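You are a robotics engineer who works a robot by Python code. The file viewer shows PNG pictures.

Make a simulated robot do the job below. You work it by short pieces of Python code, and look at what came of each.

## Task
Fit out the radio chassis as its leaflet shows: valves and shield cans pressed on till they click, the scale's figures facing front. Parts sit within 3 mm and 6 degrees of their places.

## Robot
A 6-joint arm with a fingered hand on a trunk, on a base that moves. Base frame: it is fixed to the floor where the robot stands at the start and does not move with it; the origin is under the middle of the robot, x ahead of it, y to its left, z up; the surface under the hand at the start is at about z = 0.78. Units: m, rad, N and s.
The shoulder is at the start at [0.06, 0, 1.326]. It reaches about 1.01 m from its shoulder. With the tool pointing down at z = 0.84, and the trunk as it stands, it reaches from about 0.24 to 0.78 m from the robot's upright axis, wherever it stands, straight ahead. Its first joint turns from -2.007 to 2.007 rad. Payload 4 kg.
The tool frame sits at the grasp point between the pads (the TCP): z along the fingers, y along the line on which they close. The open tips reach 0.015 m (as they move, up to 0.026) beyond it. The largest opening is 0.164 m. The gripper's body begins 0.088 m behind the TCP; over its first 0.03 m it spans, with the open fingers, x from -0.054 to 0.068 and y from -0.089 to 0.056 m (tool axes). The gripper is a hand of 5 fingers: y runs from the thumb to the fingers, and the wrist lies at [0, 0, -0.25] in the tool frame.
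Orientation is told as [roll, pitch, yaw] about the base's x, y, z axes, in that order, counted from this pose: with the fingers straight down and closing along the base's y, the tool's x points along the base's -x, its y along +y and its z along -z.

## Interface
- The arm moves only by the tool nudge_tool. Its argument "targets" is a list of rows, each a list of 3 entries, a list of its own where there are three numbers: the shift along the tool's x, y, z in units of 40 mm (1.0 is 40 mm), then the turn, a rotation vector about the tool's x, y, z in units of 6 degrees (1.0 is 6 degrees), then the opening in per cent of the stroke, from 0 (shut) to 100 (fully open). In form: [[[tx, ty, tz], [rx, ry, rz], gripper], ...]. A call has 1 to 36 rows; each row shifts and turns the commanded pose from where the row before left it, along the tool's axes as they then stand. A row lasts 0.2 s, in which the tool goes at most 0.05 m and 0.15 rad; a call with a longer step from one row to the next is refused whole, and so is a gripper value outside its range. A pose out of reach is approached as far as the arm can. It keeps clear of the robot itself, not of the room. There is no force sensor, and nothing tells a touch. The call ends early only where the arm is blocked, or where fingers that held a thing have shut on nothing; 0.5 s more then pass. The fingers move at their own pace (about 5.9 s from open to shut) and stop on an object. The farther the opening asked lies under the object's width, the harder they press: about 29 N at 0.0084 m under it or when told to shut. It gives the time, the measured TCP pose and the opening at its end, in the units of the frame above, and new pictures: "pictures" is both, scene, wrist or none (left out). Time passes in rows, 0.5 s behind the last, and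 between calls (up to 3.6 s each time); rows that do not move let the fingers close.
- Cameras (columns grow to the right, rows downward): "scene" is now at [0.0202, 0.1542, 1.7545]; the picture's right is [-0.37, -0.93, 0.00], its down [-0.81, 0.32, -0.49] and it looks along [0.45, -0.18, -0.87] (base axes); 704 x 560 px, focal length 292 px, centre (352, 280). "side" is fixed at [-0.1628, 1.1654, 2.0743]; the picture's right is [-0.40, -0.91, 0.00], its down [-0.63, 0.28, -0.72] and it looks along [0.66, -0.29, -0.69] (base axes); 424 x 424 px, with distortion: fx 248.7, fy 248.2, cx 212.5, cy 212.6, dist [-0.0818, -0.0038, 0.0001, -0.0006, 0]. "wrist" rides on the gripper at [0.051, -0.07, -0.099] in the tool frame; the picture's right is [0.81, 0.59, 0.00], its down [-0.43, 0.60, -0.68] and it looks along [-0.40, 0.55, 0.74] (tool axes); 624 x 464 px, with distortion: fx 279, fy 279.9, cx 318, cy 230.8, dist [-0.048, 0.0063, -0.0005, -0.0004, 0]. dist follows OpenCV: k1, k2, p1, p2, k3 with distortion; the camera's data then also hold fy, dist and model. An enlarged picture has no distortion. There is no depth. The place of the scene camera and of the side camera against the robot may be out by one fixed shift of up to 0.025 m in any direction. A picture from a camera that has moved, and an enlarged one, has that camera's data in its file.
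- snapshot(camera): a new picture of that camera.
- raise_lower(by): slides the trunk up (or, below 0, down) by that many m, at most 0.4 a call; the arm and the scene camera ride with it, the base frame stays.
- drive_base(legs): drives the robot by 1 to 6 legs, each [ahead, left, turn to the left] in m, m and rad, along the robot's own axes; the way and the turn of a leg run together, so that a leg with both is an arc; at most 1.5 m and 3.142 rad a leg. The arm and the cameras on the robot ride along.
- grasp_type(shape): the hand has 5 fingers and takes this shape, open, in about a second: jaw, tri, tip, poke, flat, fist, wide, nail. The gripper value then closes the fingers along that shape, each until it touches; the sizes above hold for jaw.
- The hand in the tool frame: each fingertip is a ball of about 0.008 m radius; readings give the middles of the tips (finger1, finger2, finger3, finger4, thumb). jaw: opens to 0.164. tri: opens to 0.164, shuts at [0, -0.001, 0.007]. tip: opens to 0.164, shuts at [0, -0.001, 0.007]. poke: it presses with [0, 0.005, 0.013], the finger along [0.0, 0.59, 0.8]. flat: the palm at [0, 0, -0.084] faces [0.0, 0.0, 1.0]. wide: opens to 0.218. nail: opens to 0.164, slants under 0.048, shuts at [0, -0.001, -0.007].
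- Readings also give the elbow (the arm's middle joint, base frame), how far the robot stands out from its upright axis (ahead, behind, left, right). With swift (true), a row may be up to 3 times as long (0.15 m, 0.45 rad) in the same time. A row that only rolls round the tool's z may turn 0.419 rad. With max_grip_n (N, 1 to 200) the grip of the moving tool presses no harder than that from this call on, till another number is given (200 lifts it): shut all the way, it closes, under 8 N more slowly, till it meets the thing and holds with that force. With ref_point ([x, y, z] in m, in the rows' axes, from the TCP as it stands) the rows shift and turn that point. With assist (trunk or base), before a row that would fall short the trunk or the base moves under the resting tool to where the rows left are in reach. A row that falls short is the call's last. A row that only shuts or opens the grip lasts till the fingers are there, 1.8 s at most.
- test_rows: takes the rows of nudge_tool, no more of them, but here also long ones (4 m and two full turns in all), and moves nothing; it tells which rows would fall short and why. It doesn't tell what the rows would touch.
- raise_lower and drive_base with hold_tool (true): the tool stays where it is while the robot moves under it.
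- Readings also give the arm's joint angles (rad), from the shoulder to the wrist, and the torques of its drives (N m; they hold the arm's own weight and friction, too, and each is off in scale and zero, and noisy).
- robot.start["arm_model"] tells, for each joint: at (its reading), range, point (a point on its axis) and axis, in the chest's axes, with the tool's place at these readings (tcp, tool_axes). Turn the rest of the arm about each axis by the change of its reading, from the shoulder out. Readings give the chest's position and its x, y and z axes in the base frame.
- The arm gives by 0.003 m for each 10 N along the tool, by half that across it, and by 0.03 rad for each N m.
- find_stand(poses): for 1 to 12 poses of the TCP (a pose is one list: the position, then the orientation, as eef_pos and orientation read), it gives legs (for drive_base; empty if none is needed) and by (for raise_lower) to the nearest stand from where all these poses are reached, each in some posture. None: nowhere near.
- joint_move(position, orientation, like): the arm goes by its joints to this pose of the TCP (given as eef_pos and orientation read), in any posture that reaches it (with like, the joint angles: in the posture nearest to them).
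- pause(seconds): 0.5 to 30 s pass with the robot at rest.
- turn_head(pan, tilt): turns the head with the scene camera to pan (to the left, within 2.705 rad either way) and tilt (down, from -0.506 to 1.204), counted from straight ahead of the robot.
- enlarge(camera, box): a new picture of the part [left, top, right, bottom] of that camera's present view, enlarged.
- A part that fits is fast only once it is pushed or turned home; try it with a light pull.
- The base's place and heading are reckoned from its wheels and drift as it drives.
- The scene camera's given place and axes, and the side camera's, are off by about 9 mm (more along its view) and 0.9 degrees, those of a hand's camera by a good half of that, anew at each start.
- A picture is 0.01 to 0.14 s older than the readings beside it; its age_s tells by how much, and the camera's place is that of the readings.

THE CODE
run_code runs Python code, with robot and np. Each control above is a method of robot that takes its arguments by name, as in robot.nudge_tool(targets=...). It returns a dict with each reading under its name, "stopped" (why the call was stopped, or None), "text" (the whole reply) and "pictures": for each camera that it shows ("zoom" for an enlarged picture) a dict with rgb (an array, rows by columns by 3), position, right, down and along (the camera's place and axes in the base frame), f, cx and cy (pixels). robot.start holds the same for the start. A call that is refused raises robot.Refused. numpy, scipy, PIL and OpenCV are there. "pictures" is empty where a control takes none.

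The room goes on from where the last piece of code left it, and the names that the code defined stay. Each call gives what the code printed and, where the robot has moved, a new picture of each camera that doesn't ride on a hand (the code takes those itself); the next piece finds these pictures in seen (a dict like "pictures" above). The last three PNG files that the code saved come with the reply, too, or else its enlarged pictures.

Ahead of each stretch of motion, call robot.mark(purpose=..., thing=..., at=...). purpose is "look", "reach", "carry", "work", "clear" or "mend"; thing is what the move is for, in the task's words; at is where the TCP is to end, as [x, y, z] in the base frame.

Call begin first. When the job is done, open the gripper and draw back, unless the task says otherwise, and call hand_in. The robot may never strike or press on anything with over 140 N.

Request:
begin()

```text
The code runs in /workdir/runs/start0.
time: 0.0
eef_pos: [0.4465, -0.2293, 1.0446]
orientation: [-0.002, 0.002, -0.001]
grip_width: 0.164
shape: jaw
fingertips: [[0.0852, -0.0277, 0.0067], [0.0531, 0.0729, 0.0068], [-0.0534, 0.0724, 0.0074], [-0.0854, -0.0286, 0.0072], [-0.0002, -0.0896, 0.007]]
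joint angles: [0.536, 0.492, 0.0, 2.091, 0.0, 0.559, -2.107]
joint torques: [-0.45, -19.09, -0.37, -5.83, -0.12, 0.21, -0.17]
elbow: [0.2326, -0.1049, 1.6171]
trunk travel left (down, up): [-0.854, 0.136]
robot x, y, heading: [0.0007, 0.0025, -0.008]
stands out: [0.543, 0.308, 0.308, 0.328]
chest position: [0.0023, 0.0005, 1.3262]
chest axes: [[1.0, 0.0, -0.0012], [0.0, 1.0, 0.0001], [0.0012, -0.0001, 1.0]]
head pan, tilt: [-0.379, 1.061]
at 0 s; pictures: scene, side
```

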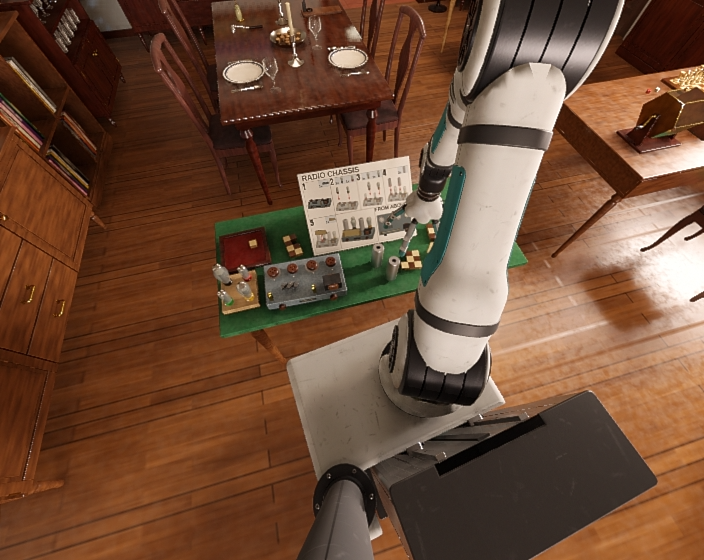

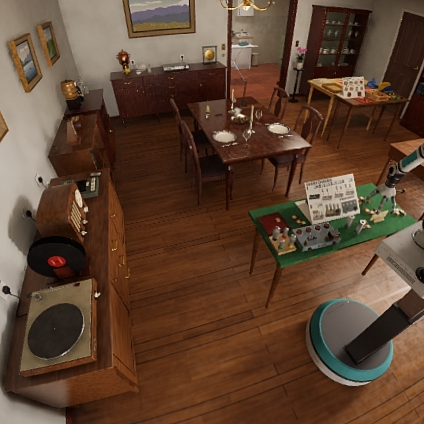

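```python
from PIL import Image
def save(p,name,s=1):
    im=Image.fromarray(p['rgb'])
    if s!=1: im=im.resize((int(im.width*s),int(im.height*s)),Image.LANCZOS)
    im.save(name)
print(robot.start.keys())
print(robot.start['arm_model'])
r=robot.enlarge(camera='scene',box=[290,150,420,260]); z1=r['pictures']['zoom']; save(z1,'a.png')
print({k:v for k,v in z1.items() if k!='rgb'}, z1['rgb'].shape)
r=robot.enlarge(camera='scene',box=[205,220,355,330]); z2=r['pictures']['zoom']; save(z2,'b.png')
r=robot.snapshot(camera='wrist'); w=r['pictures']['wrist']; save(w,'c.png')
print({k:v for k,v in w.items() if k!='rgb'})
```

```text
dict_keys(['stopped', 'text', 'time', 'eef_pos', 'orientation', 'grip_width', 'shape', 'fingertips', 'joint angles', 'joint torques', 'elbow', 'trunk travel left (down, up)', 'robot x, y, heading', 'stands out', 'chest position', 'chest axes', 'head pan, tilt', 'pictures', 'arm_model'])
{'at': [0.53634, 0.49236, 0.0, 2.09073, -0.00017, 0.55851, -2.10714], 'range': [[-1.95477, 1.95477], [-0.31416, 2.70526], [0.0, 0.0], [0.03491, 2.56563], [-2.86234, 2.86234], [-1.41372, 1.41372], [-3.00197, 3.00197]], 'point': [[0.0586, 0.0001, -0.0996], [0.0585, 0.0001, 0.0004], [0.1013, -0.0255, 0.0937], [0.2309, -0.1027, 0.2931], [0.3184, -0.1546, 0.2041], [0.4438, -0.229, -0.0289], [0.4439, -0.229, -0.0989]], 'axis': [[0.0012, -0.0001, -1.0], [0.5111, 0.8595, 0.0005], [0.0, 0.0, 0.0], [0.5111, 0.8595, 0.0005], [0.4565, -0.2709, -0.8475], [0.5109, 0.8596, 0.0005], [0.0011, -0.0001, -1.0]], 'slides': [False, False, False, False, False, False, False], 'tcp': [0.4441, -0.2291, -0.2789], 'tool_axes': [[-1.0, 0.0, -0.0011], [0.0, 1.0, -0.0001], [0.0011, -0.0001, -1.0]]}
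{'position': array([0.0202, 0.1542, 1.7545]), 'right': array([-3.705e-01, -9.288e-01,  4.000e-04]), 'down': array([-0.8116,  0.3235, -0.4865]), 'along': array([ 0.4517, -0.1805, -0.8737]), 'f': 1486.4, 'cx': 336.7, 'cy': 661.8, 'age_s': 0.043} (560, 704, 3)
{'position': array([ 0.3967, -0.3   ,  1.1436]), 'right': array([-0.8085,  0.5885,  0.0012]), 'down': array([0.4339, 0.5947, 0.6769]), 'along': array([ 0.3978,  0.5477, -0.7361]), 'f': 279.0, 'cx': 318.0, 'cy': 230.8, 'fy': 279.9, 'dist': array([-0.048 ,  0.0063, -0.0005, -0.0004,  0.    ]), 'model': 'radial', 'age_s': 0.027}
at 0 s; pictures: a.png, b.png, c.png
```

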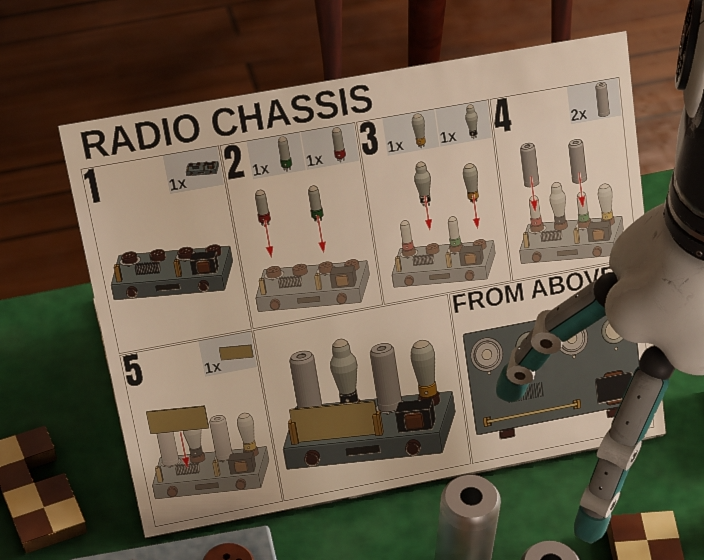

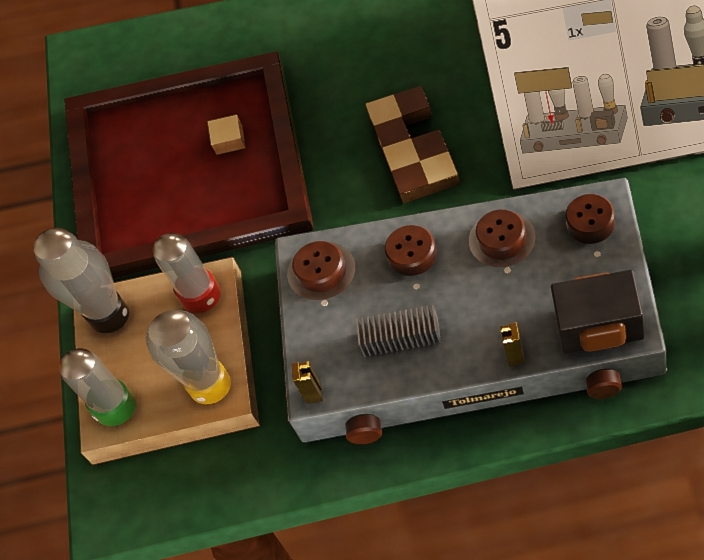

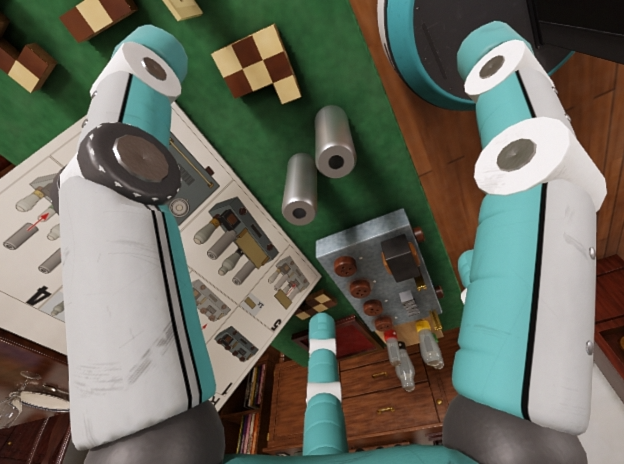

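```python
def zoom(box,name,cam='scene'):
    r=robot.enlarge(camera=cam,box=box); z=r['pictures']['zoom']; save(z,name); return z
za=zoom([325,160,385,215],'a.png')
zb=zoom([305,205,385,260],'b.png')
zc=zoom([240,165,424,280],'c.png','side')
```

```text
at 0 s; pictures: a.png, b.png, c.png
```

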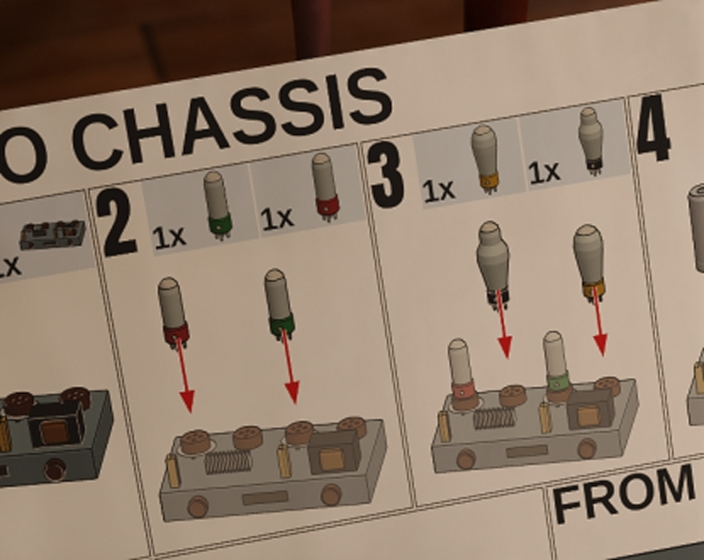

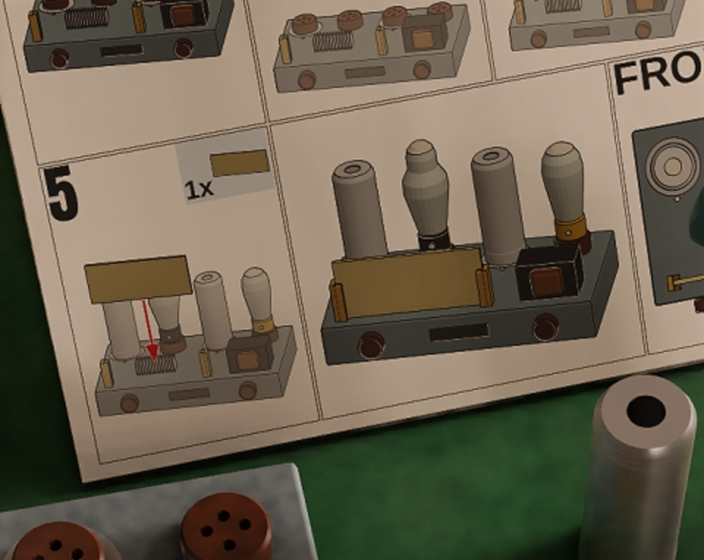

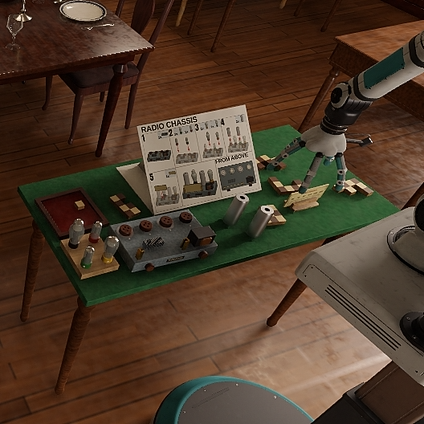

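```python
zs=zoom([350,198,400,240],'a.png','side')
zv=zoom([208,258,268,318],'b.png')
zk=zoom([260,250,345,315],'c.png')
for z in (zs,zv,zk): print({k:v for k,v in z.items() if k!='rgb'}, z['rgb'].shape)
```

```text
{'position': array([-0.1628,  1.1654,  2.0743]), 'right': array([-0.4044, -0.9146,  0.    ]), 'down': array([-0.6314,  0.2792, -0.7235]), 'along': array([ 0.6617, -0.2926, -0.6904]), 'f': 1842.6, 'cx': -1048.4, 'cy': 161.6, 'age_s': 0.069} (424, 424, 3)
{'position': array([0.0202, 0.1542, 1.7545]), 'right': array([-3.705e-01, -9.288e-01,  4.000e-04]), 'down': array([-0.8116,  0.3235, -0.4865]), 'along': array([ 0.4517, -0.1805, -0.8737]), 'f': 2725.1, 'cx': 1416.0, 'cy': 205.3, 'age_s': 0.043} (560, 704, 3)
{'position': array([0.0202, 0.1542, 1.7545]), 'right': array([-3.705e-01, -9.288e-01,  4.000e-04]), 'down': array([-0.8116,  0.3235, -0.4865]), 'along': array([ 0.4517, -0.1805, -0.8737]), 'f': 2418.2, 'cx': 762.0, 'cy': 259.3, 'age_s': 0.043} (560, 704, 3)
at 0 s; pictures: a.png, b.png, c.png
```

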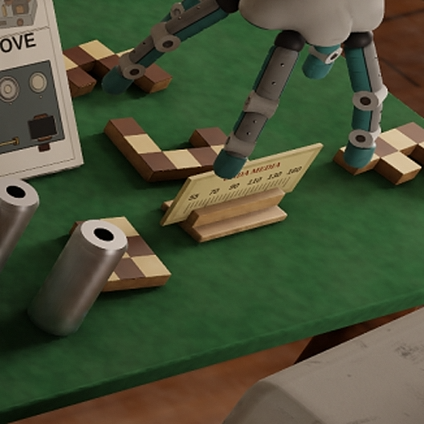

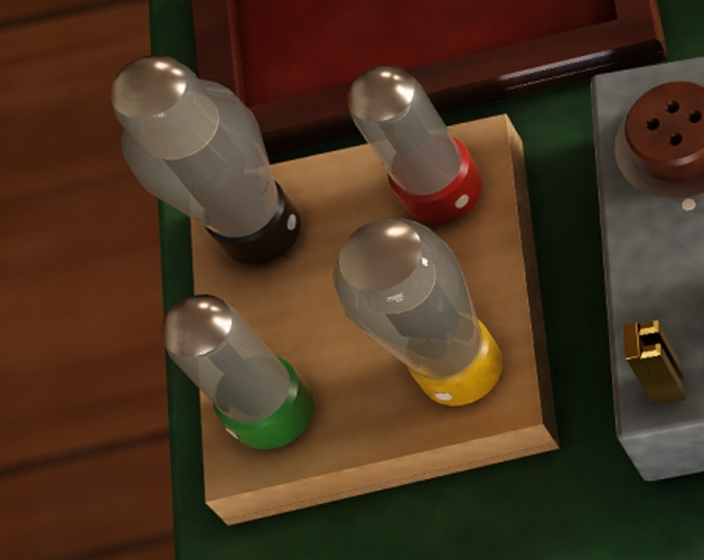

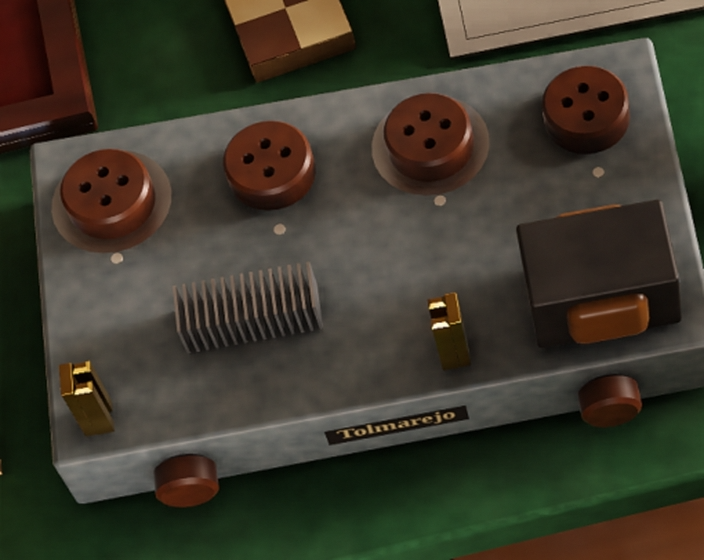

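```python
import cv2, pickle
from scipy.spatial.transform import Rotation as Rot
from scipy.optimize import least_squares
np.set_printoptions(precision=4,suppress=True,linewidth=150)
def camR(p):
    R=np.array([p['right'],p['down'],p['along']]).T
    U,S,Vt=np.linalg.svd(R); return U@Vt
def Kof(p): return np.array([[p['f'],0,p['cx']],[0,p.get('fy',p['f']),p['cy']],[0,0,1.]])
def nrm(p,u,v):
    if 'dist' in p:
        x,y=cv2.undistortPoints(np.array([[[u,v]]],float),Kof(p),np.array(p['dist'],float))[0,0]
    else: x,y=(u-p['cx'])/p['f'],(v-p['cy'])/p.get('fy',p['f'])
    return np.array([x,y,1.])
def ray(p,u,v):
    d=camR(p)@nrm(p,u,v); return np.array(p['position']),d/np.linalg.norm(d)
def onz(p,u,v,z):
    o,d=ray(p,u,v); return o+d*(z-o[2])/d[2]
def proj(p,X):
    X=np.atleast_2d(X); c=(X-p['position'])@camR(p)
    uv,_=cv2.projectPoints(c,np.zeros(3),np.zeros(3),Kof(p),np.array(p.get('dist',np.zeros(5)),float)); return uv[:,0,:].squeeze()
def tri(obs):
    A=np.zeros((3,3));b=np.zeros(3);rs=[ray(*o) for o in obs]
    for o,d in rs:
        M=np.eye(3)-np.outer(d,d);A+=M;b+=M@o
    X=np.linalg.solve(A,b)
    return X,[float(np.linalg.norm(np.cross(X-o,d))) for o,d in rs]
w0a=zoom([305,195,455,345],'a.png','wrist')
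w0b=zoom([270,95,380,235],'b.png','wrist')
s0a=zoom([268,212,342,262],'c.png','side')
for z in (w0a,w0b,s0a): print({k:v for k,v in z.items() if k!='rgb'}, z['rgb'].shape)
```

```text
{'position': array([ 0.3967, -0.3   ,  1.1436]), 'right': array([-0.8085,  0.5885,  0.0012]), 'down': array([0.4339, 0.5947, 0.6769]), 'along': array([ 0.3978,  0.5477, -0.7361]), 'f': 839.4, 'cx': 121.2, 'cy': 108.5, 'age_s': 0.027} (458, 624, 3)
{'position': array([ 0.3967, -0.3   ,  1.1436]), 'right': array([-0.8085,  0.5885,  0.0012]), 'down': array([0.4339, 0.5947, 0.6769]), 'along': array([ 0.3978,  0.5477, -0.7361]), 'f': 904.8, 'cx': 288.7, 'cy': 444.7, 'age_s': 0.027} (458, 624, 3)
{'position': array([-0.1628,  1.1654,  2.0743]), 'right': array([-0.4044, -0.9146,  0.    ]), 'down': array([-0.6314,  0.2792, -0.7235]), 'along': array([ 0.6617, -0.2926, -0.6904]), 'f': 1360.1, 'cx': -305.0, 'cy': 74.4, 'age_s': 0.069} (424, 424, 3)
at 0 s; pictures: a.png, b.png, c.png
```

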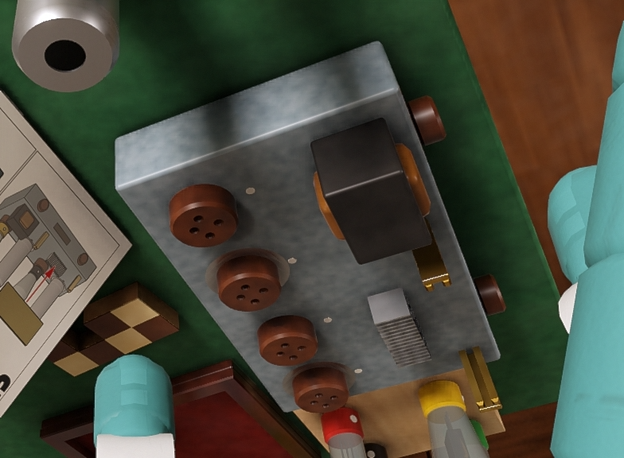

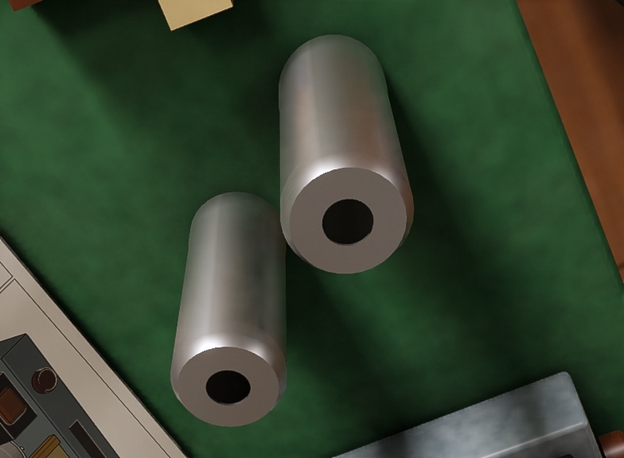

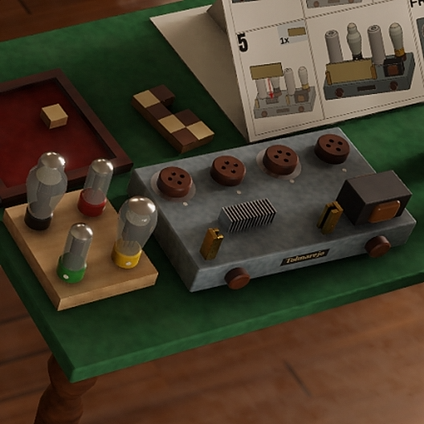

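```python
pts={'S1':[(zk,104.5,186),(w0a,321,393),(s0a,175.5,179)],
'S2':[(zk,267,157.5),(w0a,288.5,346),(s0a,229,167.5)],
'S3':[(zk,427.5,128.5),(w0a,249,289),(s0a,282,156.5)],
'S4':[(zk,585.5,100.5),(w0a,203.5,221),(s0a,333,145.5)],
'd1':[(zk,117,258.5),(w0a,358.5,371),(s0a,187,203)],
'd2':[(zk,279.5,229.5),(w0a,327.5,320),(s0a,240,192)],
'd3':[(zk,440,200.5),(w0a,292,260.5),(s0a,293,180.5)],
'd4':[(zk,598.5,172),(w0a,250.5,190.5),(s0a,345,169.5)]}
for k,v in pts.items():
    print(k,tri(v[:2]),tri(v))
w0c=zoom([375,305,455,400],'a.png','wrist')
s0b=zoom([268,222,302,256],'b.png','side')
zcan=zoom([360,235,430,290],'c.png')
```

```text
S1 (array([0.6116, 0.2191, 0.8541]), [0.011112888422116319, 0.011112888422116255]) (array([0.6029, 0.2092, 0.8647]), [0.015322608408722946, 0.01130160291723262, 0.007538425744940983])
S2 (array([0.5995, 0.15  , 0.8554]), [0.010494370858668152, 0.010494370858668141]) (array([0.5906, 0.1407, 0.8666]), [0.01499353599561585, 0.010750516214212568, 0.007775954453232325])
S3 (array([0.5882, 0.0807, 0.8555]), [0.010179381877426995, 0.010179381877426645]) (array([0.5787, 0.0719, 0.8679]), [0.015263756627813816, 0.01036633980965007, 0.00829440578146494])
S4 (array([0.5764, 0.0117, 0.8557]), [0.010080153067565293, 0.010080153067565356]) (array([0.5668, 0.0039, 0.869 ]), [0.015080157115694904, 0.010255676381420421, 0.008083159196773219])
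d1 (array([0.5823, 0.2235, 0.8443]), [0.009960756736871756, 0.009960756736871718]) (array([0.5737, 0.2133, 0.855 ]), [0.01492877525777439, 0.009948174066764369, 0.008121884864189152])
d2 (array([0.5711, 0.1546, 0.8437]), [0.009572342051052661, 0.009572342051052797]) (array([0.5622, 0.1451, 0.8552]), [0.014932111533491256, 0.009504939558058947, 0.008497055391409424])
d3 (array([0.5596, 0.0856, 0.8438]), [0.009358003148376667, 0.009358003148376752]) (array([0.5503, 0.0765, 0.8565]), [0.015120979945225049, 0.009346760874813452, 0.008852890803772334])
d4 (array([0.5476, 0.0165, 0.8445]), [0.009087085127987952, 0.009087085127987886]) (array([0.538 , 0.0084, 0.8581]), [0.015088095608616839, 0.008909242606391811, 0.00895280754058905])
at 0 s; pictures: a.png, b.png, c.png
```

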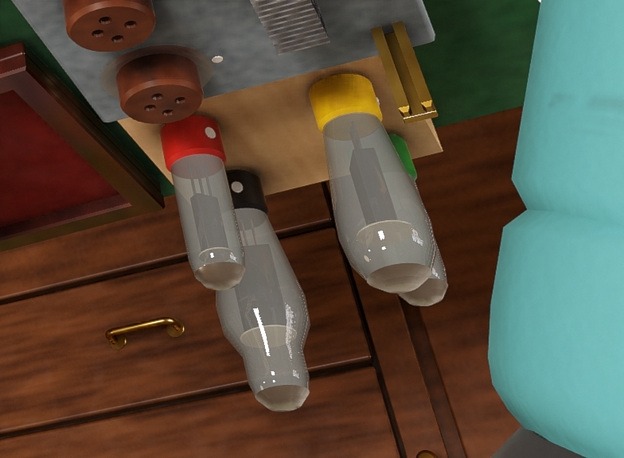

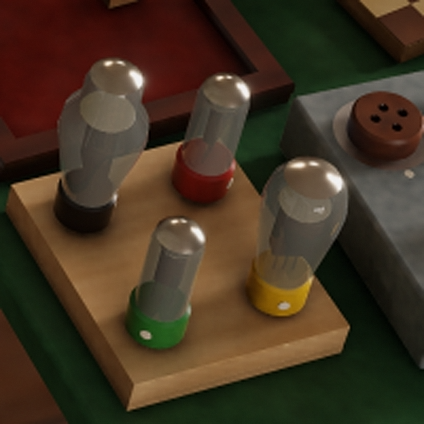

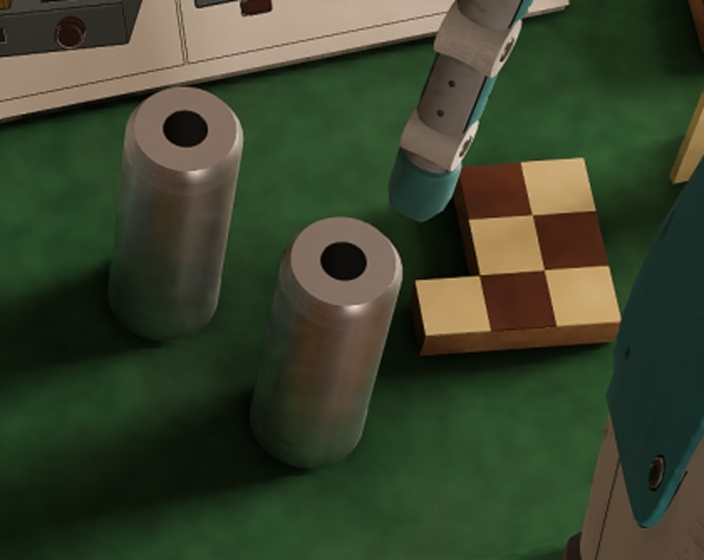

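```python
PIC={}   # name -> (pic, cam, pose id)
OBS=[]   # (picname, point, u, v, sigma px)
def reg(name,p,cam,pid): PIC[name]=(p,cam,pid)
for n,c in [('z1','scene'),('z2','scene'),('zk','scene'),('zv','scene'),('zcan','scene'),('w0a','wrist'),('w0b','wrist'),('w0c','wrist'),('s0a','side'),('s0b','side'),('zs','side'),('zc','side')]:
    reg(n,globals()[n],c,0)
for k,v in pts.items():
    for n,o in zip(['zk','w0a','s0a'],v): OBS.append((n,k,o[1],o[2],1.0))
def add(n,d,s=1.0):
    for k,(u,v) in d.items(): OBS.append((n,k,u,v,s))
add('zcan',{'canA':(185,128.5),'canB':(343.5,261)})
add('w0b',{'canA':(228,387),'canB':(348,221.5)})
add('zs',{'canA':(16,191),'canB':(103.5,234.5)})
add('zv',{'rdot':(461.5,201),'kdot':(291.5,222),'ydot':(444,396.5),'gdot':(232,433)})
add('w0c',{'rdot':(210.5,132),'kdot':(237,187.5),'d1':(217.5,59)})
add('s0b',{'rdot':(231,183),'ydot':(284,306),'gdot':(146,335)})
class BA: pass
def cpic(n,B):
    p,cam,pid=PIC[n] if isinstance(n,str) else n
    q=dict(p); R=camR(p); o=np.array(p['position'],float); c=B.cam[cam]
    if cam=='wrist' and pid in B.pose:
        e=B.pose[pid]; R=Rot.from_rotvec(e[3:]).as_matrix()@R; o=o+e[:3]
    o=o+R@c[:3]; R=R@Rot.from_rotvec(c[3:]).as_matrix()
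    q['position']=o; q['right'],q['down'],q['along']=R.T
    return q
def solve(extra=None,sp=0.0004,sr=0.0008,verbose=True):
    names=sorted({o[1] for o in OBS if len({(PIC[x[0]][1],PIC[x[0]][2] if PIC[x[0]][1]=='wrist' else 0) for x in OBS if x[1]==o[1]})>1})
    ob=[o for o in OBS if o[1] in names]
    pids=sorted({PIC[o[0]][2] for o in ob if PIC[o[0]][1]=='wrist'})
    X0=[tri([(PIC[o[0]][0],o[2],o[3]) for o in ob if o[1]==n])[0] for n in names]
    N=np.array([nrm(PIC[o[0]][0],o[2],o[3])[:2] for o in ob]); W=np.array([PIC[o[0]][0]['f']/o[4] for o in ob])
    used=sorted({o[0] for o in ob}); pi=np.array([used.index(o[0]) for o in ob]); xi=np.array([names.index(o[1]) for o in ob])
    def unpack(x):
        B=BA(); B.cam={'wrist':x[:6],'scene':x[6:12],'side':x[12:18]}
        B.pose={p:x[18+6*i:24+6*i] for i,p in enumerate(pids)}
        B.XX=x[18+6*len(pids):].reshape(-1,3); B.X=dict(zip(names,B.XX)); return B
    def f(x):
        B=unpack(x); Q=[cpic(n,B) for n in used]
        O=np.array([q['position'] for q in Q]); Rs=np.array([[q['right'],q['down'],q['along']] for q in Q])
        c=np.einsum('nij,nj->ni',Rs[pi],B.XX[xi]-O[pi])
        r=[((c[:,:2]/c[:,2:]-N)*W[:,None]).ravel()]
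        r.append(x[:6]/np.array([.004]*3+[.007]*3)); r.append(x[6:12]/np.array([.015]*3+[.012]*3)); r.append(x[12:18]/np.array([.015]*3+[.012]*3))
        for p in pids: r.append(B.pose[p]/np.array([sp]*3+[sr]*3))
        if extra: r.append(np.array(extra(B)))
        return np.concatenate(r)
    x0=np.concatenate([np.zeros(18+6*len(pids)),np.ravel(X0)])
    s=least_squares(f,x0,x_scale=0.001,loss='soft_l1',f_scale=2.0); B=unpack(s.x)
    B.sd=unpack(np.sqrt(np.diag(np.linalg.inv(s.jac.T@s.jac))))
    res=s.fun[:2*len(ob)].reshape(-1,2); B.res=[(o[0],o[1],e) for o,e in zip(ob,res)]
    if verbose:
        print('rms',np.sqrt((res**2).mean()),'bad',[(a,b,e.round(1)) for a,b,e in B.res if np.abs(e).max()>2.5])
        for k in B.cam: print(k,B.cam[k],B.sd.cam[k])
        for k in B.pose: print('pose',k,B.pose[k])
    return B
def ex0(B):
    X=B.X; return [(X['S%d'%i][2]-X['S1'][2])/0.0002 for i in (2,3,4)]+[(X['d%d'%i][2]-X['d1'][2])/0.0002 for i in (2,3,4)]+[(X['canA'][2]-X['canB'][2])/0.0002]+[(X[k][2]-X['rdot'][2])/0.0005 for k in ('gdot','ydot','kdot')]
B=solve(ex0)
for k in B.X: print(k,B.X[k],B.sd.X[k])
c=lambda n:cpic(n,B)
print('red top',tri([(c('zv'),381,90),(c('w0c'),220,280),(c('s0b'),226,84)]))
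print('blk top',tri([(c('zv'),148,83),(c('w0c'),283,402),(c('s0b'),118,69)]))
print('yel top',tri([(c('zv'),381,250),(c('w0c'),399,280),(c('s0b'),313,172)]))
print('grn top',tri([(c('zv'),197,321),(c('w0c'),424,296),(c('s0b'),181,229)]))
print('leaflet',tri([(c('z1'),59,125),(c('zc'),138,125)]),tri([(c('z1'),626,31),(c('zc'),245,105)]),tri([(c('z1'),146,536),(c('zc'),154,214)]))
```

```text
rms 0.4896577130109984 bad [('w0a', 'S1', array([-0.5,  2.5]))]
wrist [-0.0001  0.0003 -0.0006  0.0093 -0.0033  0.0008] [0.0039 0.0039 0.0039 0.0048 0.0057 0.0057]
scene [ 0.0052  0.006   0.0013 -0.0152 -0.005  -0.0069] [0.0088 0.0085 0.0072 0.0075 0.0077 0.0049]
side [-0.008   0.0015  0.0053 -0.0104 -0.0124  0.0045] [0.0129 0.0112 0.0135 0.0066 0.0065 0.005 ]
pose 0 [ 0.     -0.      0.     -0.0001  0.     -0.    ]
S1 [0.6081 0.2276 0.838 ] [0.0055 0.0055 0.0058]
S2 [0.5964 0.1579 0.8381] [0.0053 0.0051 0.0058]
S3 [0.5851 0.0878 0.8381] [0.0051 0.0048 0.0058]
S4 [0.5736 0.0181 0.838 ] [0.005  0.0045 0.0058]
canA [ 0.5332 -0.1509  0.8904] [0.0046 0.0041 0.0057]
canB [ 0.4626 -0.1796  0.8904] [0.0043 0.004  0.0057]
d1 [0.5785 0.2323 0.8267] [0.0055 0.0055 0.0058]
d2 [0.5669 0.1626 0.8267] [0.0053 0.0051 0.0058]
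d3 [0.5555 0.0929 0.8267] [0.0051 0.0048 0.0058]
d4 [0.5439 0.0232 0.8267] [0.0049 0.0045 0.0058]
gdot [0.5531 0.4162 0.8144] [0.0059 0.0065 0.0061]
kdot [0.6344 0.3794 0.8147] [0.0061 0.0064 0.0061]
rdot [0.6197 0.3158 0.8145] [0.0059 0.006  0.0061]
ydot [0.5395 0.3396 0.8142] [0.0056 0.0061 0.0061]
red top (array([0.634 , 0.3233, 0.8824]), [0.0015491546880593364, 0.0007810502791434069, 0.001341401655925693])
blk top (array([0.6415, 0.3929, 0.9174]), [0.0011466024120313438, 0.001026253484133437, 0.0014750293437544352])
yel top (array([0.5546, 0.3319, 0.9001]), [0.0008401733164081625, 0.001762517546581498, 0.0013582962254826542])
grn top (array([0.5619, 0.4022, 0.8823]), [0.0009983996988587672, 0.0011901801058840252, 0.001262908040379662])
leaflet (array([0.8585, 0.0332, 1.008 ]), [0.001602289547068859, 0.001602289547068877]) (array([ 0.8055, -0.3862,  1.0017]), [0.00023227294027919, 0.00023227294027932248]) (array([0.6546, 0.061 , 0.7864]), [0.0015662256363574935, 0.001566225636357292])
at 0 s; pictures: none, as the robot has not moved
```

```python
R0=np.diag([-1.,1,-1])
def Rof(o): return Rot.from_euler('xyz',o).as_matrix()@R0
def Ryaw(deg): return Rof([0,0,np.radians(deg)])
class St: pass
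S=St(); S.p=np.array(robot.start['eef_pos'],float); S.R=Ryaw(0); S.g=100.; S.pid=0; S.log={0:robot.start}; S.cmd={0:(S.p.copy(),S.R.copy())}
def mkrows(poses,p=None,R=None):
    p=S.p.copy() if p is None else p; R=S.R.copy() if R is None else R; rows=[]
    for q,Q,g in poses:
        t=R.T@(q-p)/0.04; w=Rot.from_matrix(R.T@Q).as_rotvec()/np.radians(6)
        rows.append([[float(x) for x in t],[float(x) for x in w],float(g)]); p,R=q,Q
    return rows
def slerp(Ra,Rb,s): return Ra@Rot.from_rotvec(Rot.from_matrix(Ra.T@Rb).as_rotvec()*s).as_matrix()
def line(p1,R1=None,g=None,v=0.035,w=0.13,start=None,nmin=2):
    p0,Ra,g0=start if start else (S.p,S.R,S.g)
    p1=np.array(p1,float); R1=Ra if R1 is None else R1; g=g0 if g is None else g
    d=np.linalg.norm(p1-p0); a=np.linalg.norm(Rot.from_matrix(Ra.T@R1).as_rotvec())
    n=max(nmin,int(np.ceil(1.5*max(d/v,a/w)))); out=[]
    for i in range(1,n+1):
        t=i/n; s=t*t*(3-2*t); out.append((p0+(p1-p0)*s,slerp(Ra,R1,s),g))
    return out
def show(r):
    print('t',r['time'],'pos',r['eef_pos'],'cmd',S.p,'ori',r['orientation'],'w',r['grip_width'],'stopped',r['stopped'])
    print(' q',r['joint angles'],'tau',r['joint torques'],'chest',r['chest position'])
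def go(poses,**kw):
    r=robot.nudge_tool(targets=mkrows(poses),**kw)
    S.p,S.R,S.g=poses[-1][0].copy(),poses[-1][1].copy(),poses[-1][2]; S.pid+=1; S.log[S.pid]=r; S.cmd[S.pid]=(S.p.copy(),S.R.copy()); S.r=r; show(r); return r
def shot(name,cam,box=None,file=None):
    if box is None: p=robot.snapshot(camera=cam)['pictures'][cam]
    else: p=robot.enlarge(camera=cam,box=[int(round(b)) for b in box])['pictures']['zoom']
    reg(name,p,cam,S.pid)
    if file: save(p,file)
    return p
t=robot.test_rows(targets=mkrows([(np.array([0.634,0.323,0.97]),Ryaw(0),30),(np.array([0.634,0.323,0.85]),Ryaw(0),30),(np.array([0.6415,0.393,0.86]),Ryaw(30),30),(np.array([0.6415,0.393,1.05]),Ryaw(30),30)]))
print(t['text'])
robot.mark(purpose='reach',thing='red valve',at=[0.634,0.323,0.86])
r=go(line([0.535,0.03,1.01],g=30))
print(r['text'])
p=shot('w1','wrist',file='a.png'); print({k:v for k,v in p.items() if k!='rgb'})
```

```text
every row is in reach
fingertips at the last pose, as now bent (base frame): [[0.581, 0.326, 1.045], [0.558, 0.43, 1.045], [0.65, 0.483, 1.045], [0.728, 0.411, 1.045], [0.685, 0.315, 1.045]]
t 3.5 pos [0.5326, 0.0308, 1.0122] cmd [0.535 0.03  1.01 ] ori [-0.002, 0.002, -0.001] w 0.0488 stopped None
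 q [-0.061, 0.614, 0.0, 1.998, 0.0, 0.529, -1.51] tau [-0.4, -20.67, -0.55, -5.66, -0.09, 0.18, -0.17] chest [0.0026, 0.0021, 1.3252]
time: 3.5
eef_pos: [0.5326, 0.0308, 1.0122]
orientation: [-0.002, 0.002, -0.001]
grip_width: 0.0488
shape: jaw
fingertips: [[0.0311, -0.0094, 0.0069], [0.0188, 0.0253, 0.0073], [-0.019, 0.0259, 0.0077], [-0.0307, -0.0103, 0.0068], [-0.0003, -0.0311, 0.0061]]
joint angles: [-0.061, 0.614, 0.0, 1.998, 0.0, 0.529, -1.51]
joint torques: [-0.4, -20.67, -0.55, -5.66, -0.09, 0.18, -0.17]
elbow: [0.2943, 0.0129, 1.5926]
joints allow a turn about the tool's z of: [4.538, -1.396]
trunk travel left (down, up): [-0.854, 0.136]
robot x, y, heading: [0.0007, 0.0025, -0.008]
stands out: [0.605, 0.308, 0.308, 0.308]
chest position: [0.0026, 0.0021, 1.3252]
chest axes: [[1.0, 0.0, -0.0015], [0.0, 1.0, -0.0009], [0.0015, 0.0009, 1.0]]
head pan, tilt: [-0.379, 1.061]
{'position': array([ 0.4825, -0.0402,  1.1099]), 'right': array([-0.8089,  0.588 ,  0.0004]), 'down': array([0.434 , 0.5966, 0.6751]), 'along': array([ 0.3966,  0.5463, -0.7377]), 'f': 279.0, 'cx': 318.0, 'cy': 230.8, 'fy': 279.9, 'dist': array([-0.048 ,  0.0063, -0.0005, -0.0004,  0.    ]), 'model': 'radial', 'age_s': 0.028}
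at 4 s; pictures: scene, side, a.png
```

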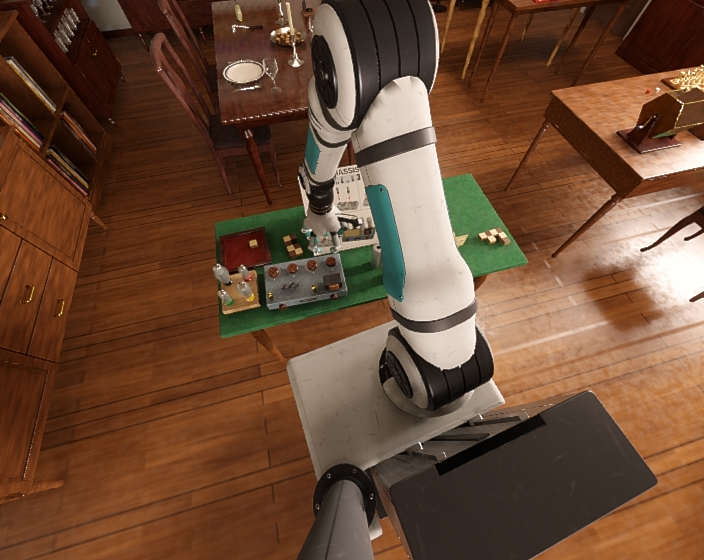

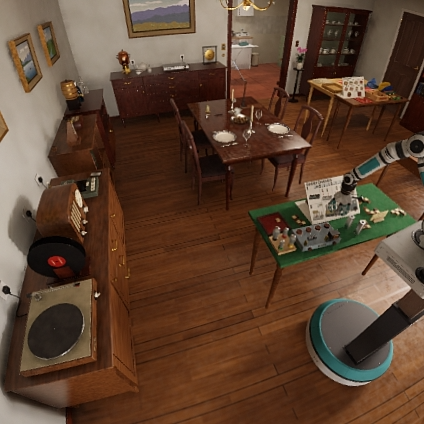

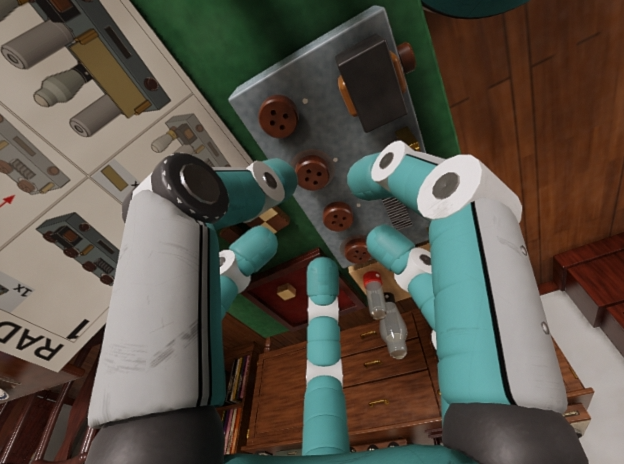

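```python
p=shot('w1a','wrist',[235,85,375,195],'a.png')
p=shot('w1b','wrist',[325,255,445,365],'b.png')
p=shot('s1h','side',[325,170,375,220],'c.png')
p=shot('w1c','wrist',[295,180,405,270])
```

```text
at 4 s; pictures: a.png, b.png, c.png
```

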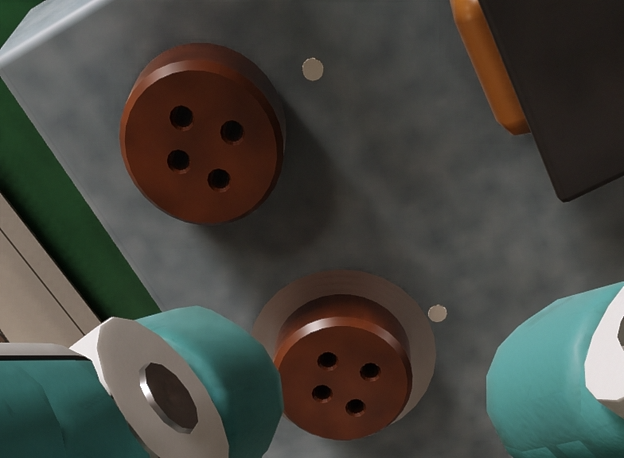

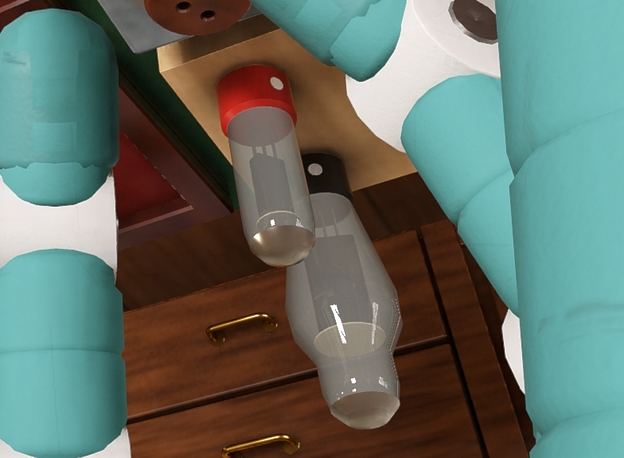

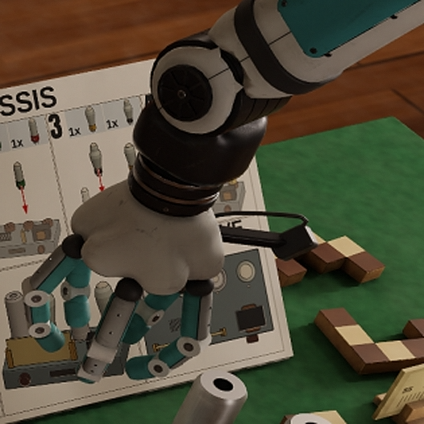

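```python
from scipy import ndimage as ndi
def blob(p,u,v,rad,bright=True,ch=None,frac=0.5):
    im=p['rgb'].astype(float); g=im.min(2) if (bright and ch is None) else im[...,0 if ch is None else ch]
    g=ndi.gaussian_filter(g,0.6)
    if not bright: g=-g
    H,W=g.shape; yy,xx=np.mgrid[:H,:W]; d=np.hypot(xx-u,yy-v)
    inner=d<=max(2,rad*0.6); ring=(d>rad*1.5)&(d<rad*2.0+1)
    hi=np.percentile(g[inner],80); lo=np.median(g[ring]); th=lo+(hi-lo)*frac
    lab,n=ndi.label((g>th)&(d<rad*2.0+1)); l=lab[inner]; l=l[l>0]
    if len(l)==0: return None
    m=lab==np.bincount(l).argmax(); md=ndi.binary_dilation(m)
    wgt=np.clip((g-th)/(0.4*(hi-lo))+0.5,0,1)*md
    return float((wgt*xx).sum()/wgt.sum()),float((wgt*yy).sum()/wgt.sum()),float(np.sqrt(m.sum()/np.pi))
def addb(n,d,rad_m=0.002,bright=True,X=None,s=0.5):
    p=PIC[n][0]
    for k,(u,v) in d.items():
        P=B.X.get(k,X if X is not None else B.X['d2']); z=(P-p['position'])@p['along']; rad=rad_m*p['f']/z
        b=blob(p,u,v,rad,bright)
        OBS[:]=[o for o in OBS if not(o[0]==n and o[1]==k)]
        if b is None or np.hypot(b[0]-u,b[1]-v)>max(2.5,0.7*rad): print('miss',n,k,(u,v),b); continue
        OBS.append((n,k,b[0],b[1],s))
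for n,k,u,v,s in list(OBS):
    if k[0]=='d' or k in('rdot','kdot','ydot'): addb(n,{k:(u,v)})
    if k[:3]=='can': addb(n,{k:(u,v)},0.007,False)
OBS[:]=[o for o in OBS if o[1][0]!='S']
# holes: F front, L left, R right, K back
addb('zk',{'h1F':(106,201),'h1L':(85.5,188),'h1R':(122.5,181),'h1K':(103.5,172),'h2F':(269,172),'h2L':(248.5,159),'h2R':(285,152.5),'h2K':(265.5,144),
 'h3F':(430,144),'h3L':(409,130.5),'h3R':(445.5,124),'h3K':(425.5,115.5),'h4F':(588.5,116),'h4L':(567.5,103),'h4R':(603.5,96),'h4K':(583.5,88)},0.002,False)
addb('w1a',{'h4F':(232,131),'h4R':(181,117),'h4K':(178,160),'h4L':(218.5,179),'h3F':(370.5,371),'h3R':(327.5,360),'h3K':(322,393),'h3L':(355.5,407)},0.0023,False,X=B.X['d4'])
addb('w0a',{'h4F':(217,221),'h4R':(198,218),'h4K':(193.5,230),'h4L':(206,234)},0.0018,False,X=B.X['d4'])
addb('w1a',{'d4':(313,69),'d3':(437.5,313)})
addb('w1b',{'rdot':(277,83),'kdot':(315,170)})
addb('w1b',{'h1K':(183,7),'h1L':(208,15)},0.0018,False)
def ex1(B):
    X=B.X; hs=[k for k in X if k[0]=='h']; zm=np.mean([X[k][2] for k in hs])
    return [(X[k][2]-zm)/0.0003 for k in hs]+[(X['d%d'%i][2]-X['d1'][2])/0.0001 for i in (2,3,4)]+[(X['canA'][2]-X['canB'][2])/0.0002]+[(X[k][2]-X['rdot'][2])/0.0003 for k in ('gdot','ydot','kdot')]
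B=solve(ex1,sp=0.0007)
for k in B.X: print(k,B.X[k],B.sd.X[k])
# finger joints in the tool frame
def toolcam(n):
    q=dict(cpic(n,B)); pid=PIC[n][2]; r=S.log[pid]; R=Rof(r['orientation']); 
    p0=dict(PIC[n][0]); Rc=R.T@camR(p0); o=np.array([0.0509,-0.070,-0.099]); cc=B.cam['wrist']
    p0['position']=o+Rc@cc[:3]; p0['right'],p0['down'],p0['along']=(Rc@Rot.from_rotvec(cc[3:]).as_matrix()).T; return p0
tc=toolcam('w1')
for az,sg,uvs in [(-18,-1,[(446,186),(386,160)]),(-90,1,[(194,184),(270,180)])]:
    a=np.radians(az); e=np.array([np.cos(a),np.sin(a),0]); n=sg*np.array([-np.sin(a),np.cos(a),0])
    for uv in uvs:
        o,d=ray(tc,*uv); X=o+d*(0.009-o@n)/(d@n); print(az,uv,'r',X@e,'z',X[2])
im=PIC['w1'][0]['rgb'].copy()
for t_ in S.r['fingertips']:
    uv=proj(tc,np.array(t_)); rr=0.008*279/((np.array(t_)-tc['position'])@tc['along']); cv2.circle(im,tuple(int(x) for x in uv),int(rr),(255,0,0),1)
Image.fromarray(im).resize((1248,928)).save('a.png'); save(PIC['w1c'][0],'b.png')
```

```text
miss w0a h4L (206, 234) (209.15595426321505, 234.6254404432871, 3.1915382432114616)
rms 0.24054307337510136 bad []
wrist [-0.0002  0.0012 -0.0008  0.013   0.0006  0.0056] [0.0038 0.0039 0.0039 0.0028 0.0038 0.0039]
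scene [ 0.0029  0.0162  0.0045 -0.0057 -0.0008 -0.0082] [0.0065 0.006  0.005  0.0049 0.0056 0.0028]
side [ 0.0016  0.0023  0.0109 -0.0109 -0.0139  0.0031] [0.0091 0.0092 0.0099 0.0053 0.0056 0.0029]
pose 0 [-0.0001 -0.0001 -0.0002 -0.0003  0.0002  0.0003]
pose 1 [ 0.0001  0.0001  0.0002  0.0002 -0.0001 -0.0003]
canA [ 0.531  -0.1518  0.8921] [0.0041 0.0039 0.004 ]
canB [ 0.4609 -0.1802  0.892 ] [0.0041 0.0039 0.004 ]
d1 [0.576  0.2295 0.828 ] [0.0043 0.0041 0.0041]
d2 [0.5646 0.1601 0.828 ] [0.0043 0.004  0.0041]
d3 [0.5533 0.0909 0.828 ] [0.0042 0.0039 0.0041]
d4 [0.542  0.0216 0.828 ] [0.0042 0.0039 0.0041]
gdot [0.5498 0.4115 0.8161] [0.0045 0.0044 0.0042]
h1K [0.6105 0.2234 0.8428] [0.0043 0.0041 0.0041]
h1L [0.6059 0.2324 0.8427] [0.0043 0.0041 0.0041]
h3F [0.5735 0.0873 0.8427] [0.0042 0.004  0.0041]
h3K [0.5879 0.0849 0.8427] [0.0042 0.004  0.0041]
h3L [0.5832 0.0938 0.8427] [0.0042 0.004  0.0041]
h3R [0.5807 0.078  0.8427] [0.0042 0.004  0.0041]
h4F [0.5622 0.018  0.8427] [0.0042 0.0039 0.0041]
h4K [0.5766 0.0156 0.8427] [0.0042 0.0039 0.0041]
h4L [0.572  0.0245 0.8427] [0.0042 0.0039 0.0041]
h4R [0.5695 0.0087 0.8427] [0.0042 0.0039 0.0041]
kdot [0.6313 0.3752 0.8161] [0.0046 0.0044 0.0042]
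rdot [0.6167 0.312  0.8161] [0.0045 0.0043 0.0042]
ydot [0.5366 0.3358 0.816 ] [0.0044 0.0042 0.0042]
-18 (446, 186) r 0.059444698267041275 z -0.049586825152796866
-18 (386, 160) r 0.04860587178689062 z -0.021182695807574592
-90 (194, 184) r 0.059152092646615854 z -0.047947930378102986
-90 (270, 180) r 0.03942516322117952 z -0.020565748084542992
at 4 s; pictures: a.png, b.png
```

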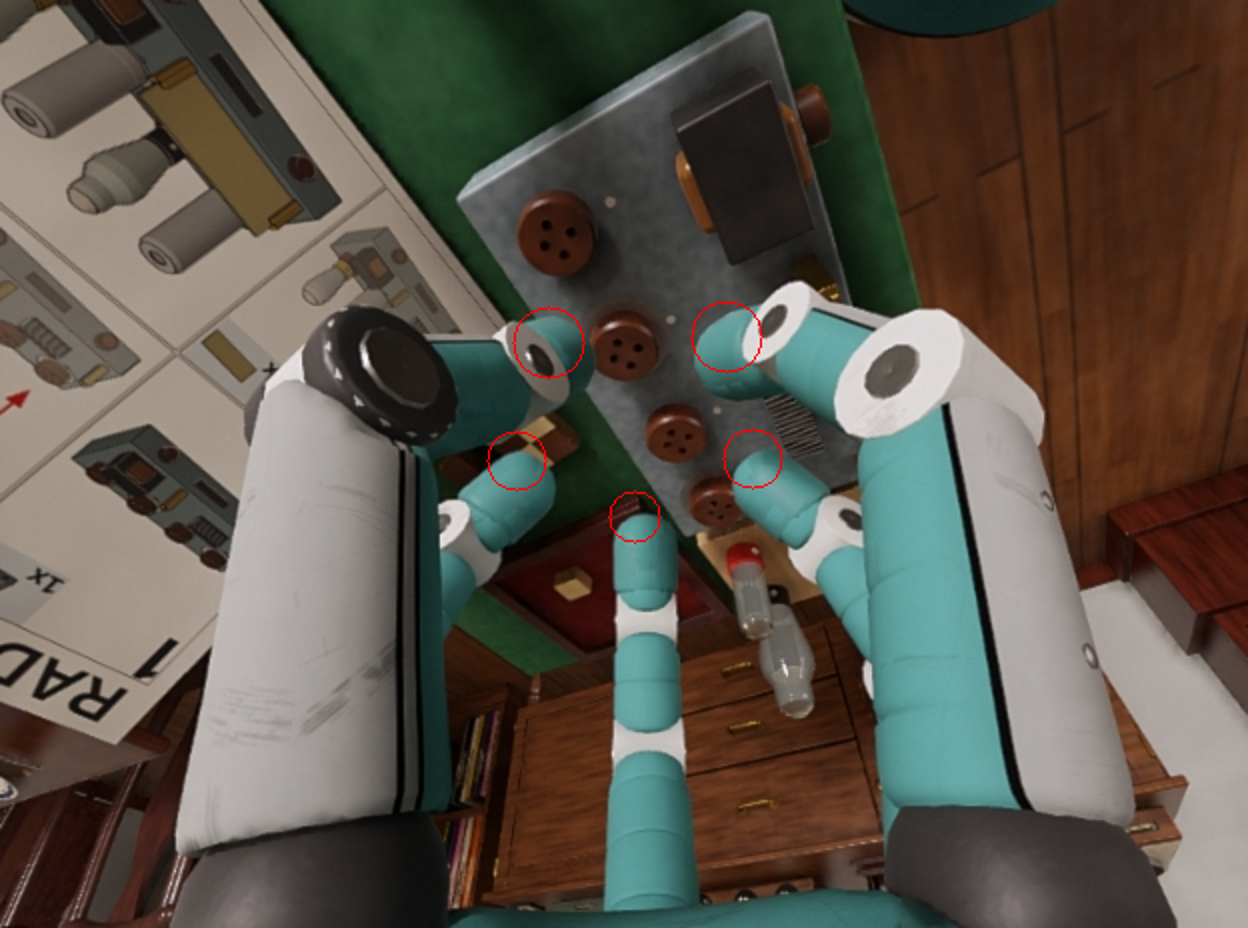

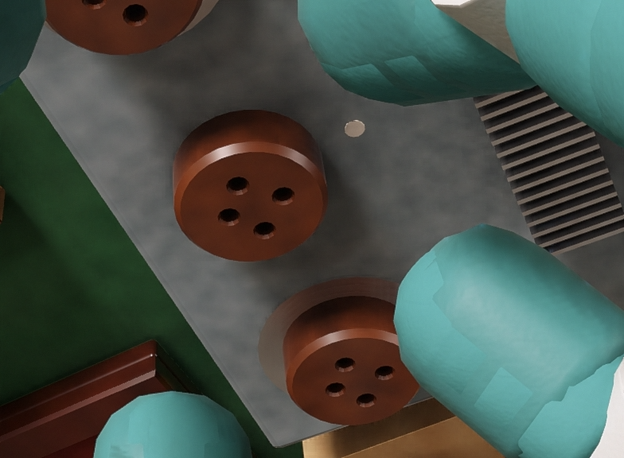

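```python
addb('w1c',{'h2F':(283,196),'h2R':(238,186),'h2K':(229,217),'h2L':(264,230),'h1F':(385,373),'h1R':(345,365),'h1K':(335,389.5),'h1L':(366,400.5)},0.0021,False)
addb('w1c',{'d2':(355,128.5)})
B=solve(ex1,sp=0.0007)
p=shot('w1f','wrist',[235,145,415,300]); save(p,'a.png',2)
print({k:v for k,v in p.items() if k!='rgb'})
p=shot('c1f','scene',[295,205,355,260]); save(p,'b.png',1)
```

```text
rms 0.23786228559638814 bad []
wrist [-0.0003  0.0013 -0.0008  0.0132  0.001   0.006 ] [0.0038 0.0039 0.0039 0.0027 0.0037 0.0039]
scene [ 0.0024  0.0166  0.0045 -0.0054 -0.0003 -0.0083] [0.0065 0.0058 0.0049 0.0048 0.0055 0.0028]
side [ 0.0021  0.0028  0.0108 -0.0106 -0.0141  0.003 ] [0.009  0.0092 0.0099 0.0053 0.0055 0.0029]
pose 0 [-0.0001 -0.0001 -0.0001 -0.0003  0.0002  0.0003]
pose 1 [ 0.0001  0.0001  0.0002  0.0002 -0.0001 -0.0003]
{'position': array([ 0.4825, -0.0402,  1.1099]), 'right': array([-0.8089,  0.588 ,  0.0004]), 'down': array([0.434 , 0.5966, 0.6751]), 'along': array([ 0.3966,  0.5463, -0.7377]), 'f': 819.5, 'cx': 290.8, 'cy': 253.7, 'age_s': 0.028}
at 4 s; pictures: a.png, b.png
```

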